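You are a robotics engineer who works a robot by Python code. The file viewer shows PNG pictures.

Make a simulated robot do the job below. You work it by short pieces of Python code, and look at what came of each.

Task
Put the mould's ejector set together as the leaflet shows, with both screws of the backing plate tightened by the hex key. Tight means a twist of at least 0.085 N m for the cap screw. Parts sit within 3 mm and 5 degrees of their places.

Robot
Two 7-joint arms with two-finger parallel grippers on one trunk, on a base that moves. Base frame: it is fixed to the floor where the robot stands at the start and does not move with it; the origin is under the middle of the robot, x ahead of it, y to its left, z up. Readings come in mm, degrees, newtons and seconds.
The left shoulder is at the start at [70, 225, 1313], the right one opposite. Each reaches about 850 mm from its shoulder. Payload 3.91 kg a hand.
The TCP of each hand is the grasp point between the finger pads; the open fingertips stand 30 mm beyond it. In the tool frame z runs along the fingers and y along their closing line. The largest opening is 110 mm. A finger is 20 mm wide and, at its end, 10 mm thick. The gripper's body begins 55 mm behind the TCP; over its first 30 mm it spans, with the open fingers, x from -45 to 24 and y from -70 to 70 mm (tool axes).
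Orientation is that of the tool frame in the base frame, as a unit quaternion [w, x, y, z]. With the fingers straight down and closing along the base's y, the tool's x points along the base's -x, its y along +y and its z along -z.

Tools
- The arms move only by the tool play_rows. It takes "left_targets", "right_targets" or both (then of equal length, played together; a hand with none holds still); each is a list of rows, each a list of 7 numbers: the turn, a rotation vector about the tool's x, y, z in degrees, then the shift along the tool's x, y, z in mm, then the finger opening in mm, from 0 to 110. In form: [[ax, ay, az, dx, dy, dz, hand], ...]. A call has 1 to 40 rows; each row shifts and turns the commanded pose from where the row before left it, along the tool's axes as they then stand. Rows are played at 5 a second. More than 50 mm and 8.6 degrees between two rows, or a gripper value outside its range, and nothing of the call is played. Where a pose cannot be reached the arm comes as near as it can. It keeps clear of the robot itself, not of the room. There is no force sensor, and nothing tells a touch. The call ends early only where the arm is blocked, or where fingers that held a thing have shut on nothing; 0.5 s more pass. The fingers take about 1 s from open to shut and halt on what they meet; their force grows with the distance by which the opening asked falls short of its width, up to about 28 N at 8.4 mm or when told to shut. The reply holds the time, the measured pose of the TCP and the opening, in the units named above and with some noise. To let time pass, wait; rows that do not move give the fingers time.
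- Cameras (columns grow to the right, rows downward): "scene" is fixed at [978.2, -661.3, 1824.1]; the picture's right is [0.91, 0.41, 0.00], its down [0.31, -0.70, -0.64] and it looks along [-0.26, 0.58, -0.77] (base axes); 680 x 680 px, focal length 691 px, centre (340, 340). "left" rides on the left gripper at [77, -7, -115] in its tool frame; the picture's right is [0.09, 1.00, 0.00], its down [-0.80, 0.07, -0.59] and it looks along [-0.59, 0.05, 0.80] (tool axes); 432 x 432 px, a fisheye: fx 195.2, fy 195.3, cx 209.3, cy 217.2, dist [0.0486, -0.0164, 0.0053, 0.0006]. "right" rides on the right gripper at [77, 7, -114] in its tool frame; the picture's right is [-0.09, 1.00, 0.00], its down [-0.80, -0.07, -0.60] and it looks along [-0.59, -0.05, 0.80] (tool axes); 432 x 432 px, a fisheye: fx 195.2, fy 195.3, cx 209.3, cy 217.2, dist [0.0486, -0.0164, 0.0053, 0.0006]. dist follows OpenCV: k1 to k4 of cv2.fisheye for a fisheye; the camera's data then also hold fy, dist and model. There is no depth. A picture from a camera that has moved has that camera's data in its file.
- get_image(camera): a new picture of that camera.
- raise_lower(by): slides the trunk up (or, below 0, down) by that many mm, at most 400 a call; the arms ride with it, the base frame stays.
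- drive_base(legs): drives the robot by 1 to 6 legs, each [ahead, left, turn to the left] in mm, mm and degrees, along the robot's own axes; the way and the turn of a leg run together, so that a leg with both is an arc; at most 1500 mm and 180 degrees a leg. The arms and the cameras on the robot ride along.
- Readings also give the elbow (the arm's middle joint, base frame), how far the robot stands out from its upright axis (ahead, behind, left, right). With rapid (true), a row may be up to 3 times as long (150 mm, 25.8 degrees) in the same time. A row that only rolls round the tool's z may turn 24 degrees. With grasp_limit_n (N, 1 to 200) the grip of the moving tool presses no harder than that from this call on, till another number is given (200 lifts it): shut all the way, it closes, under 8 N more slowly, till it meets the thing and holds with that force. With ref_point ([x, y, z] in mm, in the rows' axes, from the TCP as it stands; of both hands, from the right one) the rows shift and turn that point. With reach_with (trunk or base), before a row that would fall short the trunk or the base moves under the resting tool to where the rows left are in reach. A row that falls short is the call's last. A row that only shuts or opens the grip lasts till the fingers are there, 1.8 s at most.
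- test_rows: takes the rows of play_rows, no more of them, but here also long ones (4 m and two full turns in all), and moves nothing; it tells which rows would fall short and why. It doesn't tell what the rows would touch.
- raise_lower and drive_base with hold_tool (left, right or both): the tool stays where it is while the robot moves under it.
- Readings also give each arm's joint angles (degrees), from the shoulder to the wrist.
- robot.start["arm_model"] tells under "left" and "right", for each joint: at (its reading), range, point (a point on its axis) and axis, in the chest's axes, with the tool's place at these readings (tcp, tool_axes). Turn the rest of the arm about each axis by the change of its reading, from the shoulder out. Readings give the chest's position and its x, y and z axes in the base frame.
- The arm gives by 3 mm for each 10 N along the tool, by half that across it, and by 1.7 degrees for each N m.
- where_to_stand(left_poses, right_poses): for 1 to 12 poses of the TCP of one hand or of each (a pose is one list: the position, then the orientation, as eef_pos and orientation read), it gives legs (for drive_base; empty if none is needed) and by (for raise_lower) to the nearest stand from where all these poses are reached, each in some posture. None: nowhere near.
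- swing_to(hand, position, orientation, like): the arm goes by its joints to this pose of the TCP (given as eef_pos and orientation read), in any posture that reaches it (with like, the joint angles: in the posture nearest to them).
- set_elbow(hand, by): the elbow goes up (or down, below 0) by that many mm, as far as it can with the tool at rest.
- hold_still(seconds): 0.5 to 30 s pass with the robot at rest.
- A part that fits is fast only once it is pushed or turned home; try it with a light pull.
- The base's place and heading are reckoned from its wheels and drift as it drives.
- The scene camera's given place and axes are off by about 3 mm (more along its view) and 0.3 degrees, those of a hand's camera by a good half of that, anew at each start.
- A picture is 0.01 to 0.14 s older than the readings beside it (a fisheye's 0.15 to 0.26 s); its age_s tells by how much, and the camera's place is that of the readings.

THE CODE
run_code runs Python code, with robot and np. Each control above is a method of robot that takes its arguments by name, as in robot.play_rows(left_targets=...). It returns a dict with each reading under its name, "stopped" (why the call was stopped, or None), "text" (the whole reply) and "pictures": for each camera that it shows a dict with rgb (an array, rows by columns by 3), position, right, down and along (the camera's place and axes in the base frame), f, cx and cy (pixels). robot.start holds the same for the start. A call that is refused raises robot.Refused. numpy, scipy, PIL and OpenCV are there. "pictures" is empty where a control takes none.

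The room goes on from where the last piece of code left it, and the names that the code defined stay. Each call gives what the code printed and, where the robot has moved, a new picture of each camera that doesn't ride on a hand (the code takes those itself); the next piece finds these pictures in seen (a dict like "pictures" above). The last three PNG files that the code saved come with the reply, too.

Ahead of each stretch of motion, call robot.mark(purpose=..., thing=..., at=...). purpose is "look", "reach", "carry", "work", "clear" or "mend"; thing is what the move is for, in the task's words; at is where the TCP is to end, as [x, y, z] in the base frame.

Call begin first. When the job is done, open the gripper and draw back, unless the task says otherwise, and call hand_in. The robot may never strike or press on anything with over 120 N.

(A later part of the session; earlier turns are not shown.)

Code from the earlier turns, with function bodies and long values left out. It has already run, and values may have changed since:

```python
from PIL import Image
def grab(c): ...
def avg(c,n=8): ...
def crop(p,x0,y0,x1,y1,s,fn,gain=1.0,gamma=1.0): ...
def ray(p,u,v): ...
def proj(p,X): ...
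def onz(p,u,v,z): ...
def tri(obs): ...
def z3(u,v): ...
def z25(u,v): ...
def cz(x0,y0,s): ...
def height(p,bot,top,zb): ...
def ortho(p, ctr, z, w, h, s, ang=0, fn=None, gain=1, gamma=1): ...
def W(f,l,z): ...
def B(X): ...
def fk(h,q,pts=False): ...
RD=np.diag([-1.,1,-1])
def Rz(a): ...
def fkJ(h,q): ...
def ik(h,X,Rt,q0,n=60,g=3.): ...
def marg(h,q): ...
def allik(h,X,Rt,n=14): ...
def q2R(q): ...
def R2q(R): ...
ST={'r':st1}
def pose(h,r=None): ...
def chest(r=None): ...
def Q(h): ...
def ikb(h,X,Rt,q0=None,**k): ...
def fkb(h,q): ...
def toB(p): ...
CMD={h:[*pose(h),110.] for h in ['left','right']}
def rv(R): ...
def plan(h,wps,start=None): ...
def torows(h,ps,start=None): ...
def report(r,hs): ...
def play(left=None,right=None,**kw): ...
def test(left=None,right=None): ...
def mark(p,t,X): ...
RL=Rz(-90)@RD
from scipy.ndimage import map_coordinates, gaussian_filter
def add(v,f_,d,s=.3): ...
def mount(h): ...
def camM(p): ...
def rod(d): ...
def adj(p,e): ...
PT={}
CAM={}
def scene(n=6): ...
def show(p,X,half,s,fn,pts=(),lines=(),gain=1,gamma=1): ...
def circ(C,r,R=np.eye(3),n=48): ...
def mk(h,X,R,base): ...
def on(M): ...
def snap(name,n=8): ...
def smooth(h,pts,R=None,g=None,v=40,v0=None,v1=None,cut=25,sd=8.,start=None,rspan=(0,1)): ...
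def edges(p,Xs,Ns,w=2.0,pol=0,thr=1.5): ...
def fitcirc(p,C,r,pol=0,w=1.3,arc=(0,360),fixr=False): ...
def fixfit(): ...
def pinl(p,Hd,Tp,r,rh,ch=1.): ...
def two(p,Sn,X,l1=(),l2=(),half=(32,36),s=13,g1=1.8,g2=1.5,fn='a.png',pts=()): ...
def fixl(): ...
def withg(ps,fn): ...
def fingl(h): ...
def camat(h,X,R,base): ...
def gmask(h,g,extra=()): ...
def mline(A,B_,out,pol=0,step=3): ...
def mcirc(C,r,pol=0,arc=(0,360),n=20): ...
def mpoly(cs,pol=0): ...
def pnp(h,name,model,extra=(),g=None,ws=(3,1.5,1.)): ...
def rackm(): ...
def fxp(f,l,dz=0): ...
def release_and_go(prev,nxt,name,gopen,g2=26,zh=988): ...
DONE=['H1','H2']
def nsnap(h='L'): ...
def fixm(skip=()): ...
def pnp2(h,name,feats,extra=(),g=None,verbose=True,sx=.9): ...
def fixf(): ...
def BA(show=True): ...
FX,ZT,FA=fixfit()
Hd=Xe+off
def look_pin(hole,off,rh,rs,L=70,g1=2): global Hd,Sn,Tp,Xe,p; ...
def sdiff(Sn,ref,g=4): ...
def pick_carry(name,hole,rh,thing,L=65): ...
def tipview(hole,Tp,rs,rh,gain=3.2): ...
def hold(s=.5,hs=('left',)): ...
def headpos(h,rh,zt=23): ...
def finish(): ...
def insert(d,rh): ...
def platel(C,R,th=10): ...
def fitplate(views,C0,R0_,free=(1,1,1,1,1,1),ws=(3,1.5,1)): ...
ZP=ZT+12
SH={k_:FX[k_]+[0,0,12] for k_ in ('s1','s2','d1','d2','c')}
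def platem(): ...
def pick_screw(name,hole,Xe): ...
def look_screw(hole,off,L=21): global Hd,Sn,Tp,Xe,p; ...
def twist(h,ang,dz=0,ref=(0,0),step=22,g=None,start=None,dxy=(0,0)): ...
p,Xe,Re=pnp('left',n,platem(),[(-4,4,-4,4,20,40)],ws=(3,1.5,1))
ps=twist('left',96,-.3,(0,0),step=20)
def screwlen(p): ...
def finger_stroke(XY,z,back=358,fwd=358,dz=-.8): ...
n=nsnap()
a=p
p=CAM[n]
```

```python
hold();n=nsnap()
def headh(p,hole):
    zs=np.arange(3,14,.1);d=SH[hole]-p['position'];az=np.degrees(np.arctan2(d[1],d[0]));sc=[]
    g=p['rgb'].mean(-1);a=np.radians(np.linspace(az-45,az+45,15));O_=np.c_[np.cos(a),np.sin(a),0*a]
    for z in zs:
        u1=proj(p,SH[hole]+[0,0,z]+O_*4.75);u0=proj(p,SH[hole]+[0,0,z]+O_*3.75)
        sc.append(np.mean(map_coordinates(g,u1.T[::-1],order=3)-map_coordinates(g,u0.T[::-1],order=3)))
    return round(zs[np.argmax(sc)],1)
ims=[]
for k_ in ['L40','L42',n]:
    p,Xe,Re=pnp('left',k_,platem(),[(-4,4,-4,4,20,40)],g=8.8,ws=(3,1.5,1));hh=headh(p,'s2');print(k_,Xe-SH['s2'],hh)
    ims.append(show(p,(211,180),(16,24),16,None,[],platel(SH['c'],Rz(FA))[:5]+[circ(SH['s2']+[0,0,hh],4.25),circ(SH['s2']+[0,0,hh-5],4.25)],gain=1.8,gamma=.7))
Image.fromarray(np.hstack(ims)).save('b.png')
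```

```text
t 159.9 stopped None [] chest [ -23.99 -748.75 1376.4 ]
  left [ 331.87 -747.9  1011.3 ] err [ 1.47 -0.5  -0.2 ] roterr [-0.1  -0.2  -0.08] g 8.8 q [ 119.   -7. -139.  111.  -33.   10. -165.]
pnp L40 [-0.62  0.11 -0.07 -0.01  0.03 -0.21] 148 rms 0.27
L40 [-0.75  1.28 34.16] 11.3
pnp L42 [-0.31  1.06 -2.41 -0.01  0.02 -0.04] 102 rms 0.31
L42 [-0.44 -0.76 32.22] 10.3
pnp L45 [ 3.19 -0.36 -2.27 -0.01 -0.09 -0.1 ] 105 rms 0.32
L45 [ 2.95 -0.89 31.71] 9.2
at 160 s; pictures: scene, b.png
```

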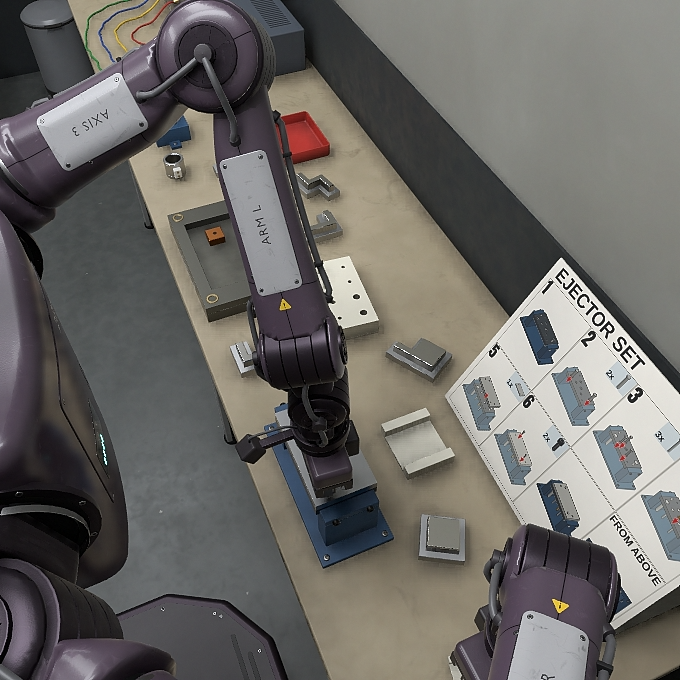

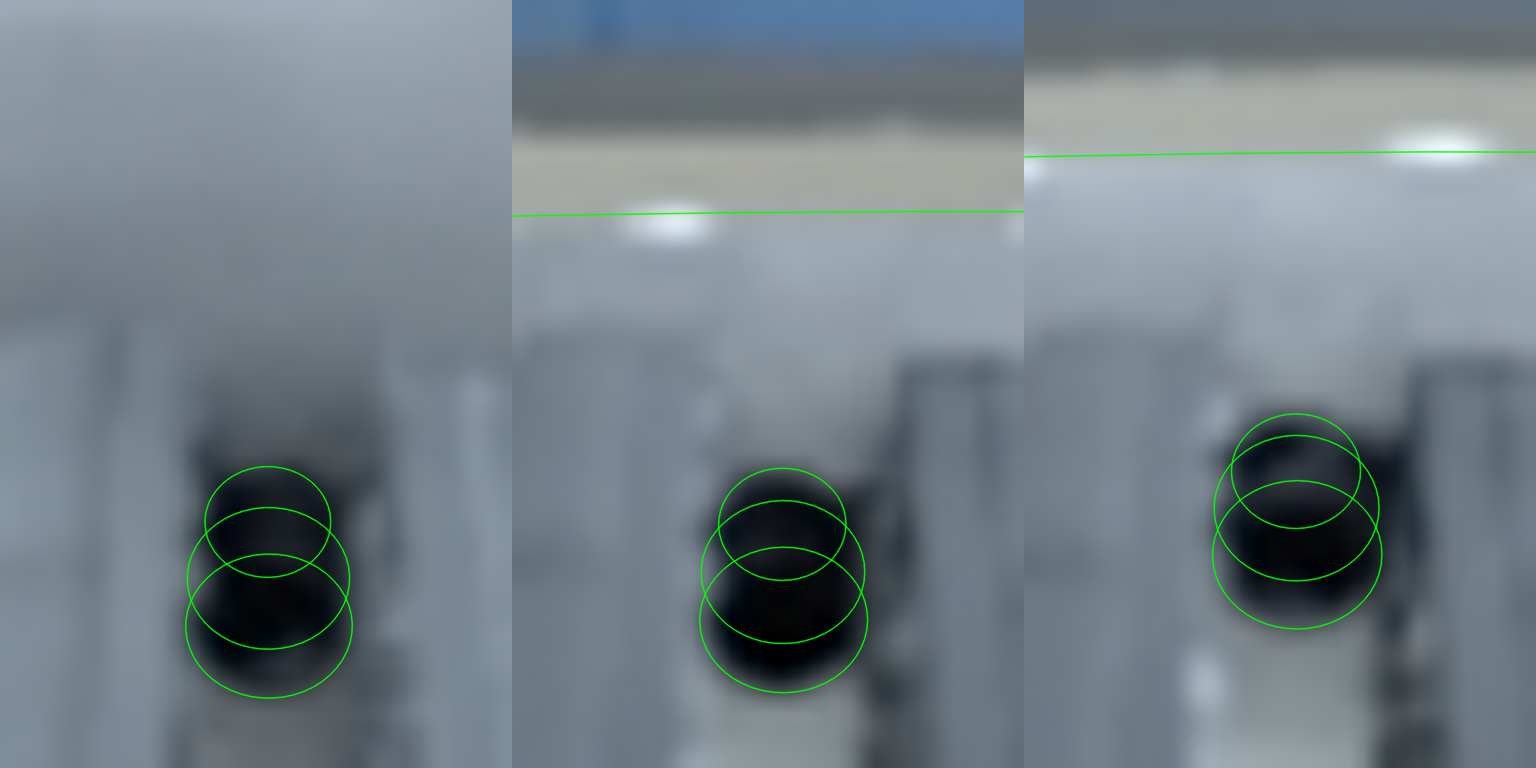

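```python
def finger_stroke(XY,z,back=348,fwd=348,dz=-.8):
    X=np.r_[XY,z]
    ps=plan('left',[(None,None,16,4)])
    ps+=twist('left',-back,z-ps[-1][0][2],step=23.9,start=ps[-1],dxy=X[:2]-ps[-1][0][:2]) if False else []
    ps+=plan('left',[(X,None,16,4)],start=ps[-1])
    ps+=twist('left',-back,0,step=23.9,start=ps[-1])
    ps+=[(ps[-1][0],ps[-1][1],0)]
    play(left=ps,grasp_limit_n=8)
    assert 7.5<ST['r']['left_grip_width']<9.6
    play(left=twist('left',fwd,dz,step=23.9))
def meas(hole):
    k_=nsnap();p,Xe,Re=pnp('left',k_,platem(),[(-4,4,-4,4,20,40)],g=8.8,ws=(4,1.5,1));hh=headh(p,hole);print(k_,Xe-SH[hole],'head',hh)
    return show(p,(211,180),(16,24),16,None,[],platel(SH['c'],Rz(FA))[:5]+[circ(SH[hole]+[0,0,hh],4.25),circ(SH[hole]+[0,0,hh-5],4.25)],gain=1.8,gamma=.7)
for i in range(3): finger_stroke((330.0,-747.2),1011.6)
hold();Image.fromarray(meas('s2')).save('b.png')
```

```text
t 164.9 stopped None ["left joints allow a turn about the tool's z of: [360.0, -10.0]"] chest [ -25.05 -748.78 1378.4 ]
  left [ 330.44 -748.26 1011.1 ] err [ 0.44 -1.06 -0.5 ] roterr [0.03 0.25 0.25] g 8.9 q [  86.   14. -105.  106.  -76.   -8.  164.]
t 168.4 stopped None ["left joints allow a turn about the tool's z of: [10.0, -360.0]"] chest [ -25.99 -749.24 1376.8 ]
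  left [ 329.43 -748.79 1010.8 ] err [-0.57 -1.59 -0.  ] roterr [ 0.    0.   -0.08] g 8.9 q [ 120.   -8. -140.  111.  -31.   11. -164.]
t 170.2 stopped stopped in row 5 (left hand): the arm was blocked; the commanded pose is now the measured one ["left joints allow a turn about the tool's z of: [40.0, -330.0]", 'stopped in row 5 (left hand): the arm was blocked; the commanded pose is now the measured one'] chest [ -23.57 -748.91 1377.5 ]
  left [ 329.75 -747.81 1011.3 ] err [-0.25 -0.61 -0.3 ] roterr [ 0.16  0.04 41.74] g 16.0 q [ 116.   -4. -136.  111.  -38.   10. -138.]
Traceback (most recent call last):
  File "code57", line 15, in <module>
    for i in range(3): finger_stroke((330.0,-747.2),1011.6)
                       ~~~~~~~~~~~~~^^^^^^^^^^^^^^^^^^^^^^^
  File "code57", line 10, in finger_stroke
    assert 7.5<ST['r']['left_grip_width']<9.6
           ^^^^^^^^^^^^^^^^^^^^^^^^^^^^^^^^^^
AssertionError
at 170 s; pictures: scene
```

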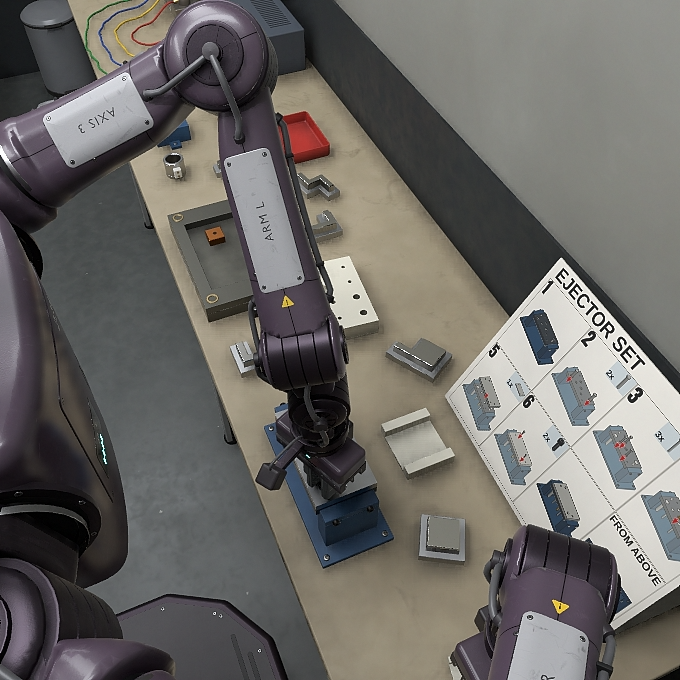

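```python
X,R=pose('left');CMD['left']=[X,R,16.];print(X,rv(R@RD.T))
k_=nsnap();Sn=scene();p,Xe,Re=pnp('left',k_,platem(),[(-4,4,-4,4,20,40)],ws=(4,1.5,1));hh=headh(p,'s2');print(k_,Xe-SH['s2'],'head',hh)
show(p,(211,170),70,10,'l.png',[],platel(SH['c'],Rz(FA))[:5]+[circ(SH['s2']+[0,0,hh],4.25)],gain=1.2,gamma=.7)
show(Sn,SH['s2']+[0,0,60],80,7,'s.png',gamma=.7);
```

```text
[ 329.75 -747.81 1011.3 ] [ 0.15  0.06 23.74]
pnp L46 [ 2.31  2.29 -2.01 -0.02 -0.01 -0.01] 66 rms 0.3
L46 [ 1.42  1.35 31.77] head 8.1
l.png cz (141, 100, 10)
s.png cz (240, 385, 7)
at 170 s; pictures: l.png, s.png
```

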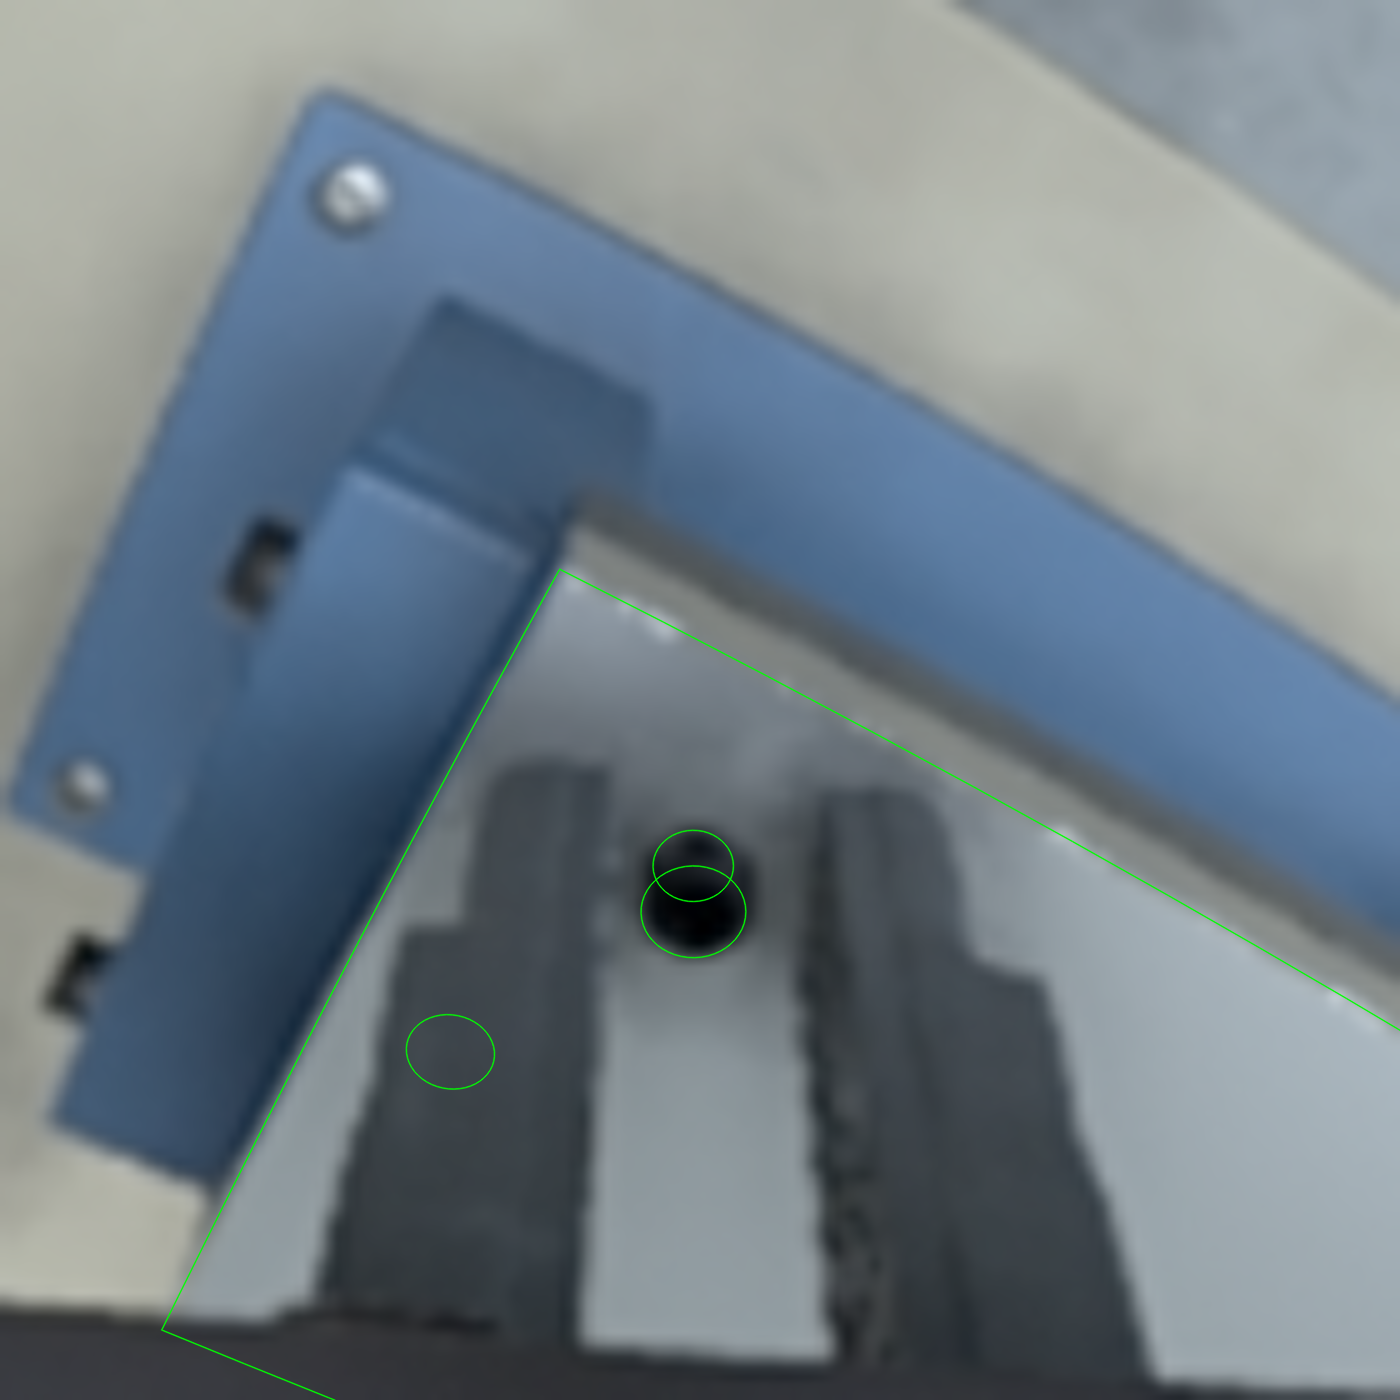

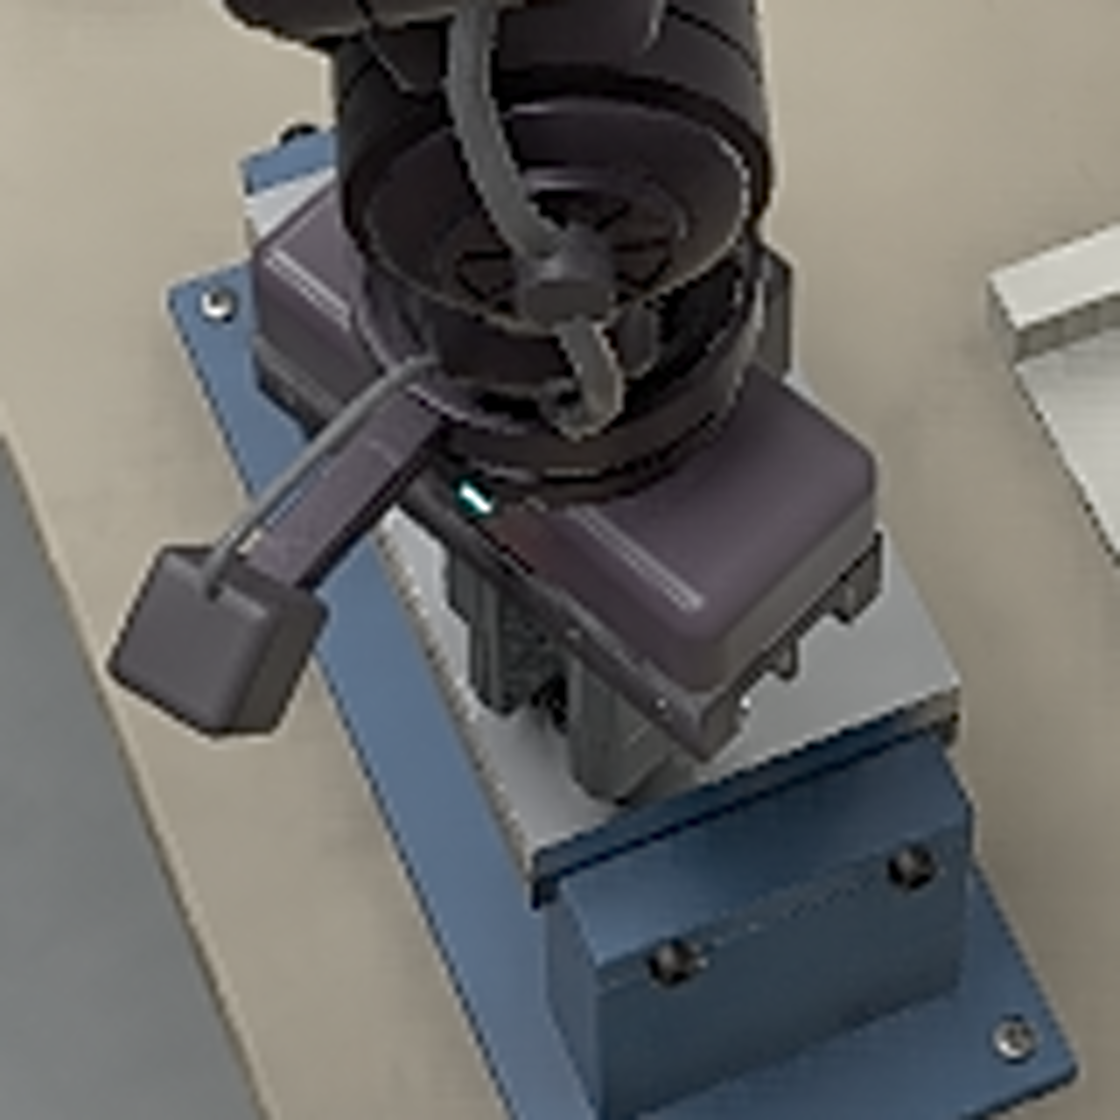

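```python
def ease(ang,step=22):
    a=abs(ang);n=int(np.ceil((a-36)/step));s=[6,12]+[(a-36)/n]*n+[12,6];return np.sign(ang)*np.cumsum(s)
def twist2(start,angs,dz=0,ref=(0,0),g=None):
    X0,R0_,g0=start;rf=np.array([ref[0],ref[1],0.]);A=X0+R0_@rf
    return [(A-R0_@Rz(a)@rf+np.array([0,0,dz*a/angs[-1]]),R0_@Rz(a),g0 if g is None else g) for a in angs]
def yaw(h='left'): return rv(CMD[h][1]@RD.T)[2]
def finger_stroke(XY,z,back=348,fwd=348):
    X=np.r_[XY,z];R=Rz(yaw())@RD
    ps=plan('left',[(None,None,24,4),(X+[0,0,4],R,24,6)])
    ps+=twist2(ps[-1],ease(-back,23.5))
    ps+=plan('left',[(X,None,24,2),(None,None,0,1)],start=ps[-1])
    r=play(left=ps,grasp_limit_n=8)
    assert not r['stopped'] and 7.5<r['left_grip_width']<9.6
    r=play(left=twist2(CMD['left'],ease(fwd,22),-.5));assert not r['stopped']
finger_stroke((330.0,-747.2),1012.2,back=318)
hold();Image.fromarray(meas('s2')).save('b.png')
```

```text
t 176.7 stopped None ["left joints allow a turn about the tool's z of: [360.0, -10.0]"] chest [ -23.29 -748.92 1377.4 ]
  left [ 330.02 -748.11 1011.6 ] err [ 0.02 -0.91 -0.6 ] roterr [-0.45  0.15  0.15] g 9.0 q [  87.   14. -106.  106.  -74.   -8.  164.]
t 180.8 stopped None ["left joints allow a turn about the tool's z of: [10.0, -360.0]"] chest [ -23.59 -749.47 1377.3 ]
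  left [ 329.74 -748.1  1010.9 ] err [-0.26 -0.9  -0.8 ] roterr [-0.05 -0.1   0.04] g 8.9 q [ 119.   -7. -138.  112.  -33.   10. -165.]
t 181.3 stopped None [] chest [ -23.6  -749.76 1377.3 ]
  left [ 329.66 -748.16 1011.  ] err [-0.34 -0.96 -0.7 ] roterr [-0.05 -0.1   0.08] g 8.9 q [ 119.   -7. -138.  112.  -34.   10. -165.]
pnp L47 [ 1.8  -0.26 -2.26 -0.03 -0.03 -0.  ] 102 rms 0.29
L47 [ 1.17 -0.58 31.92] head 7.1
at 181 s; pictures: scene, b.png
```

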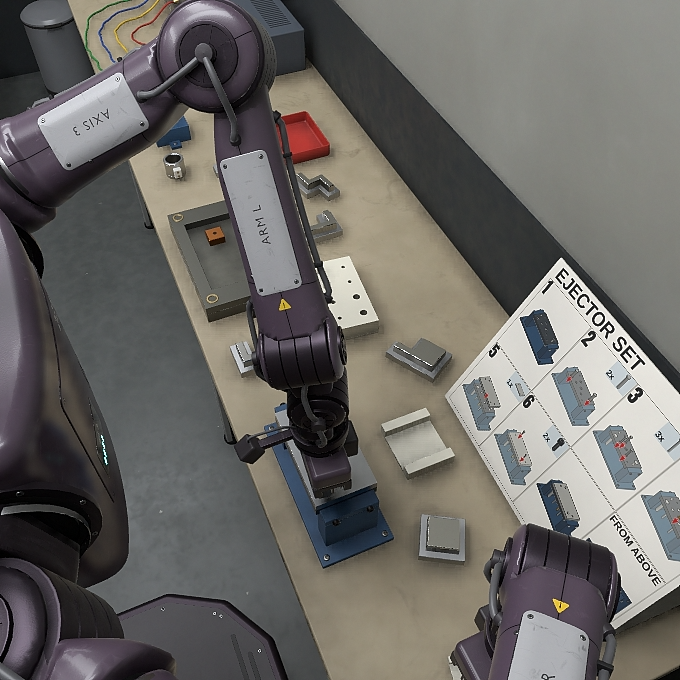

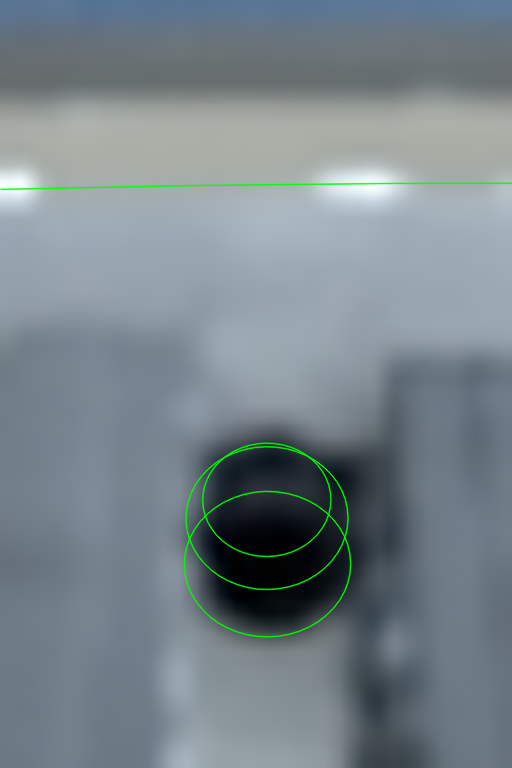

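```python
def smooth2(h,pts,Rfun,an,g=None,v=40,v0=10,v1=4,cut=25,sd=8.3,start=None,rspan=(0,1)):
    X0,R0_,g0=start or CMD[h];P_=[X0]+[np.array(p,float) for p in pts];path=[P_[0]]
    for i in range(1,len(P_)-1):
        a,b_,c_=P_[i-1:i+2];ci=cut if np.isscalar(cut) else cut[i-1]
        ra=min(ci,np.linalg.norm(a-b_)*.5);rc=min(ci,np.linalg.norm(c_-b_)*.5)
        A=b_+(a-b_)/np.linalg.norm(a-b_)*ra;C=b_+(c_-b_)/np.linalg.norm(c_-b_)*rc
        path+=[(1-t)**2*A+2*t*(1-t)*b_+t*t*C for t in np.linspace(0,1,9)]
    path=np.array(path+[P_[-1]]);s=np.r_[0,np.cumsum(np.linalg.norm(np.diff(path,axis=0),axis=1))];Lt=s[-1];g=g0 if g is None else g
    ss=np.linspace(0,Lt,600);vv=np.minimum(v,np.minimum(np.sqrt(v0**2+12*ss),np.sqrt(v1**2+8*(Lt-ss))))
    fr=np.clip((ss/Lt-rspan[0])/(rspan[1]-rspan[0]),0,1)
    tt=np.r_[0,np.cumsum(np.maximum(np.diff(ss)/vv[1:],np.diff(fr)*abs(an)/sd))];n=int(np.ceil(tt[-1]));out=[]
    for i in range(1,n+1):
        si=np.interp(tt[-1]*i/n,tt,ss)
        out.append((np.array([np.interp(si,s,path[:,k_]) for k_ in range(3)]),Rfun(np.interp(si,ss,fr)),g))
    return out
X=CMD['left'][0].copy();tg=np.r_[PT['sc1'][:2]+[-1.2,-.2],974];y0=yaw();print(y0);YAW_S2=y0
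mark('clear','cap screw',(X[0],X[1],1040))
play(left=plan('left',[(None,None,24,2)]));DONE.append('s2')
mark('reach','cap screw',(*tg[:2],960))
ps=smooth2('left',[(X[0],X[1],1045),(tg[0],tg[1],1020),tg],lambda t:Rz(y0+(270-y0)*t)@RD,270-y0,cut=[16,22],rspan=(0.01,.97))
print(len(ps));test(left=ps)
play(left=ps);hold()
n=nsnap();SREF=scene(12)
p,Xe,Re=pnp('left',n,rackm());print(Xe,PT['sc1'])
show(p,(215,165),40,10,'l.png',[],[circ(PT[k_]-[0,0,dz],4.25) for k_ in ('sc1',) for dz in (0,5)],gamma=.55)
print(headh(SREF,'s2'))
show(SREF,SH['s2'],(25,20),24,'s.png',[],platel(SH['c'],Rz(FA),12)[:6]+[circ(SH['s2']+[0,0,7],4.25)],gamma=.7);
```

```text
-6.264620186760827
t 182.3 stopped None ["left joints allow a turn about the tool's z of: [10.0, -360.0]"] chest [ -24.14 -749.03 1376.3 ]
  left [ 329.48 -747.38 1011.7 ] err [-0.52 -0.18  0.  ] roterr [-0.05 -0.1   0.08] g 24.3 q [ 119.   -7. -138.  112.  -34.   11. -165.]
37
every row is in reach
t 190.5 stopped None ["left joints allow a turn about the tool's z of: [200.0, -170.0]"] chest [ -23.69 -746.71 1378.  ]
  left [ 509.79 -303.69  974.3 ] err [0.13 0.67 0.3 ] roterr [-0.04  0.11  0.39] g 24.3 q [  86.   52. -113.   62.  -65.   10.   13.]
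t 191.0 stopped None [] chest [ -23.69 -746.71 1378.  ]
  left [ 509.79 -303.69  974.3 ] err [0.13 0.67 0.3 ] roterr [-0.04  0.11  0.39] g 24.3 q [  86.   52. -113.   62.  -65.   10.   13.]
pnp L48 [ 0.28  1.33  0.45  0.   -0.02  0.02] 54 rms 0.15
[ 509.93 -303.03  974.45] [ 510.85 -304.16  935.42]
l.png cz (175, 125, 10)
7.2
s.png cz (296, 467, 24)
at 191 s; pictures: scene, l.png, s.png
```

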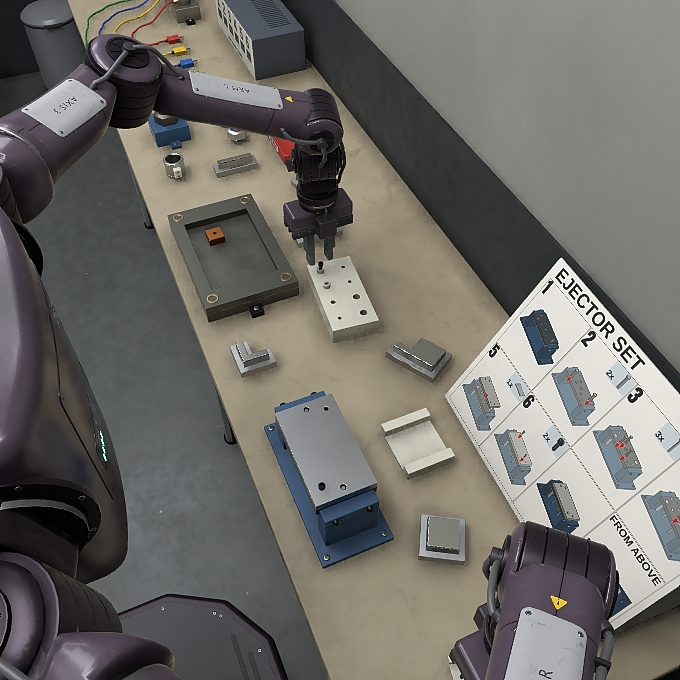

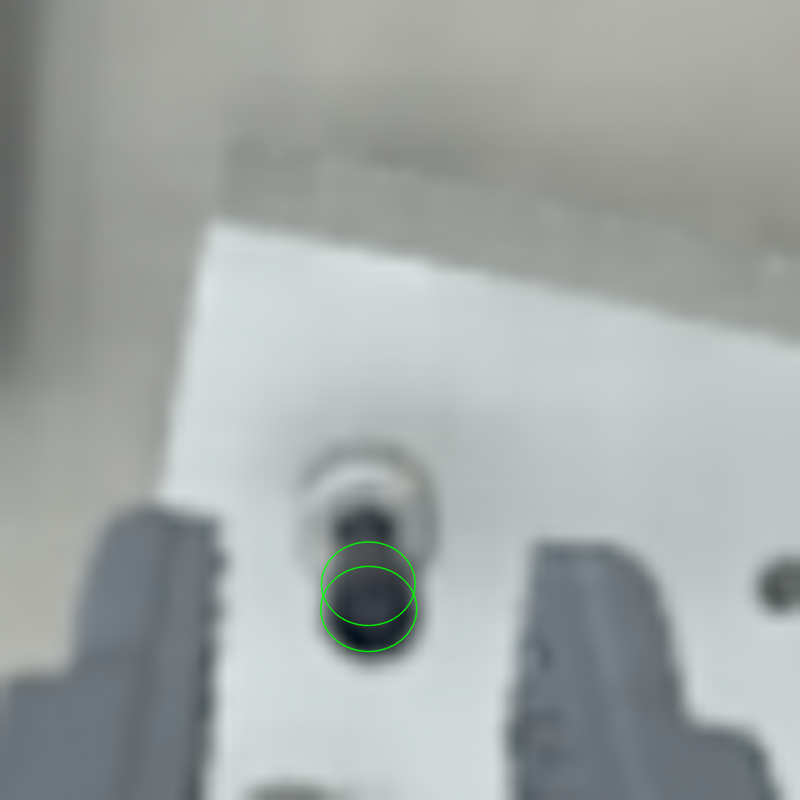

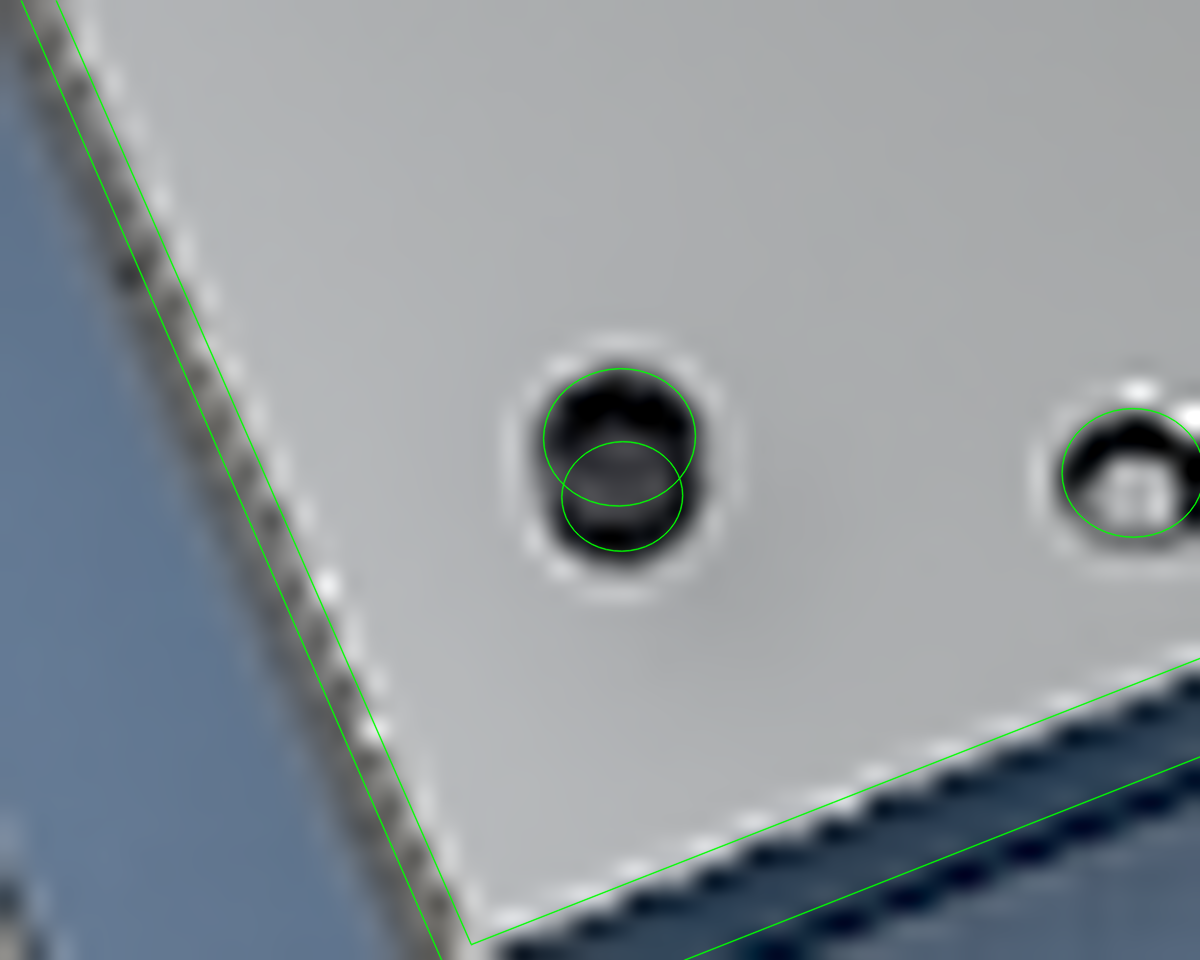

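```python
def pick_screw(name,hole,Xe,dd):
    d=PT[name]+dd-Xe-[.6,0,0];X=CMD['left'][0]+[d[0],d[1],0];print('corr',d)
    r=play(left=plan('left',[((X[0],X[1],960.0),RL,None,5),(None,None,0,1)]),grasp_limit_n=20)
    assert 7<r['left_grip_width']<11
    p,Xe,Re=pnp('left',nsnap(),rackm());off=PT[name]+dd-Xe;print('in hand',off);off[0]=.55
    tg=np.r_[SH[hole][:2]-off[:2]-[0,.3],ZP+25-off[2]+3]
    mark('carry','cap screw',(*tg[:2],ZP+35))
    ps=plan('left',[((X[0],X[1],975),None,None,5)])
    play(left=ps+smooth2('left',[(X[0],X[1],1050),(tg[0],tg[1],1052),tg],lambda t:RL,0,cut=[30,10],v0=10,v1=3,start=ps[-1]))
    hold();return off
off=pick_screw('sc1','s1',Xe,np.array([.15,-.7,0]))
look_screw('s1',off,23.3)
Image.fromarray(np.hstack([show(p,Hd-[0,0,12],(12,20),24,None,gain=2,gamma=.7),show(Sn,Hd-[0,0,12],(12,20),24,None,gain=2,gamma=.7)])).save('b.png')
```

```text
corr [  0.47  -1.83 -39.03]
t 193.2 stopped None ["left joints allow a turn about the tool's z of: [200.0, -170.0]"] chest [ -23.69 -746.71 1378.  ]
  left [ 509.85 -305.67  958.9 ] err [-0.27  0.52 -1.1 ] roterr [-0.17 -0.19  0.39] g 9.0 q [  83.   51. -112.   60.  -63.   10.   13.]
pnp L49 [ 0.36  1.01  0.09 -0.01 -0.01  0.04] 60 rms 0.15
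in hand [  0.53   0.31 -24.67]
t 198.4 stopped None ["left joints allow a turn about the tool's z of: [260.0, -100.0]"] chest [ -24.21 -747.18 1375.8 ]
  left [ 386.04 -632.6  1030.5 ] err [ 1.37 -0.84  0.31] roterr [-0.17 -0.19  0.39] g 9.0 q [  96.   33. -113.  110.  -69.   -2.   76.]
t 198.9 stopped None [] chest [ -24.14 -747.26 1375.8 ]
  left [ 385.89 -632.73 1030.5 ] err [ 1.22 -0.97  0.31] roterr [-0.17 -0.19  0.39] g 9.0 q [  96.   33. -113.  110.  -69.   -2.   76.]
pnp L50 [ 1.36 -0.31 -0.87  0.   -0.01  0.07] 64 rms 0.17
tip-hole [ 1.36 -0.61  3.83]
l.png cz (115, 50, 5)
at 199 s; pictures: scene, a.png, l.png, b.png
```

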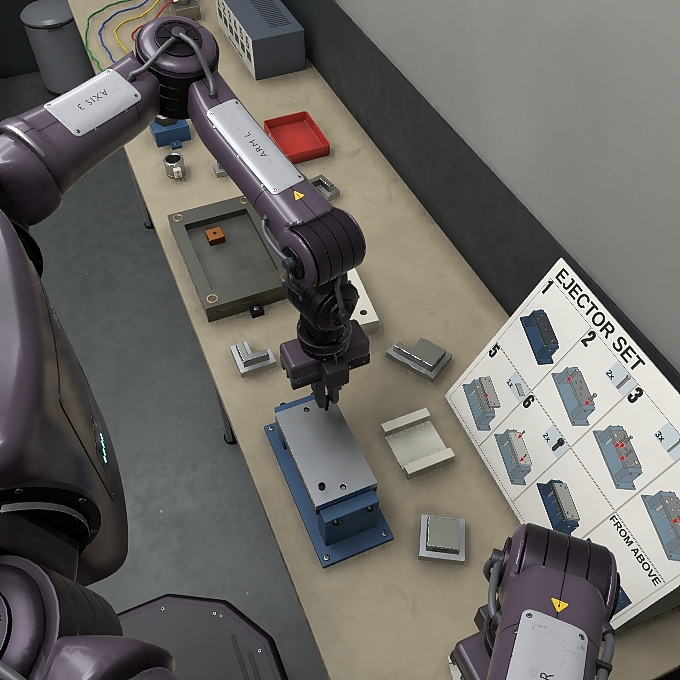

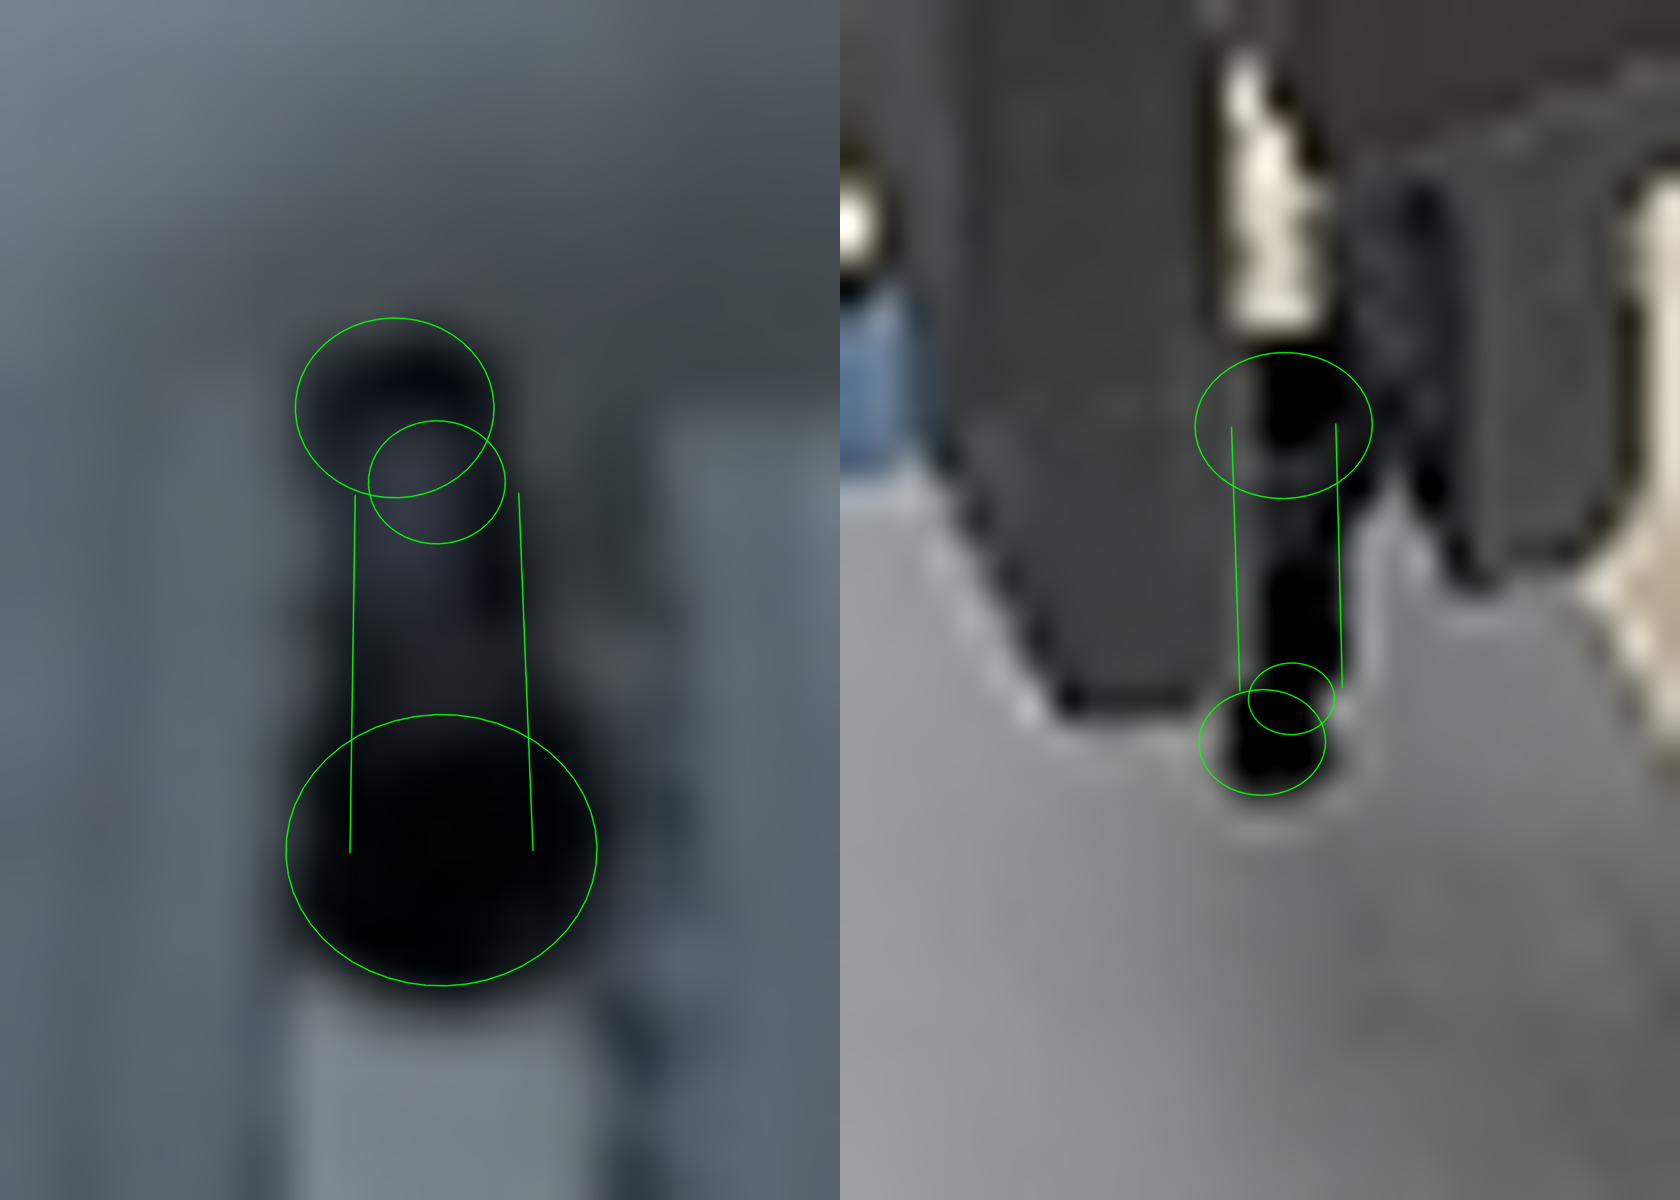

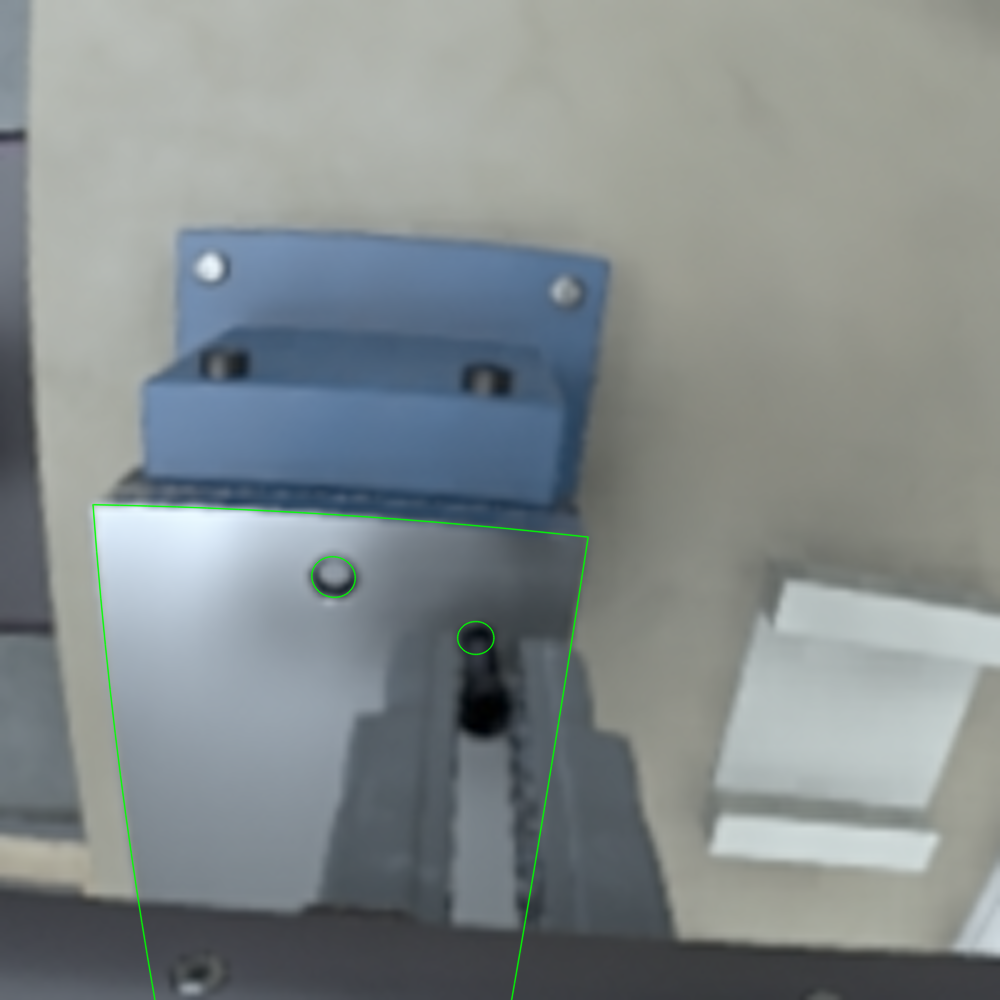

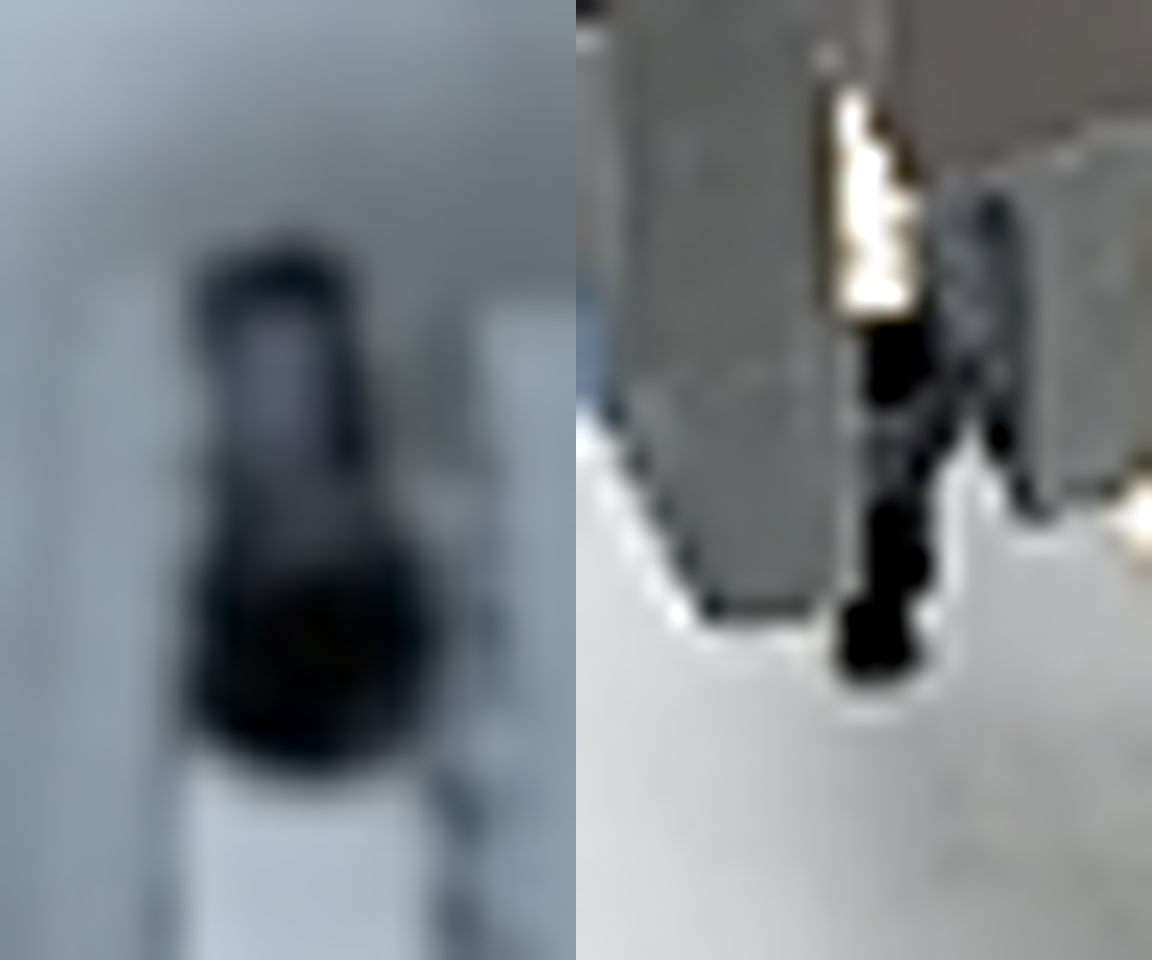

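```python
X=CMD['left'][0]+[-.8,.1,0];a=p
play(left=plan('left',[(X-[0,0,1],None,None,1.6),((X[0],X[1],1012.2),None,None,2.5)]));hold()
look_screw('s1',off,23.3);print(headh(p,'s1'),Xe-SH['s1'])
Image.fromarray(np.hstack([show(q,(211,188),(12,18),18,None,gain=2.5,gamma=.7) for q in (a,p,CAM['L40'])])).save('b.png')
```

```text
t 200.7 stopped None ["left joints allow a turn about the tool's z of: [260.0, -100.0]"] chest [ -24.21 -747.18 1375.9 ]
  left [ 385.15 -633.41 1013.4 ] err [ 1.29 -1.75  1.2 ] roterr [-0.24 -0.34  0.39] g 9.0 q [  94.   32. -114.  109.  -68.   -4.   76.]
t 201.2 stopped None [] chest [ -24.35 -747.18 1375.8 ]
  left [ 385.08 -633.48 1013.4 ] err [ 1.22 -1.82  1.2 ] roterr [-0.13 -0.3   0.39] g 8.9 q [  94.   32. -114.  109.  -68.   -4.   76.]
pnp L51 [ 0.51 -0.29 -0.83  0.01 -0.01  0.05] 56 rms 0.22
tip-hole [ -0.29  -0.49 -14.12]
l.png cz (115, 50, 5)
10.9 [-0.84 -0.8  33.85]
at 201 s; pictures: scene, a.png, l.png, b.png
```

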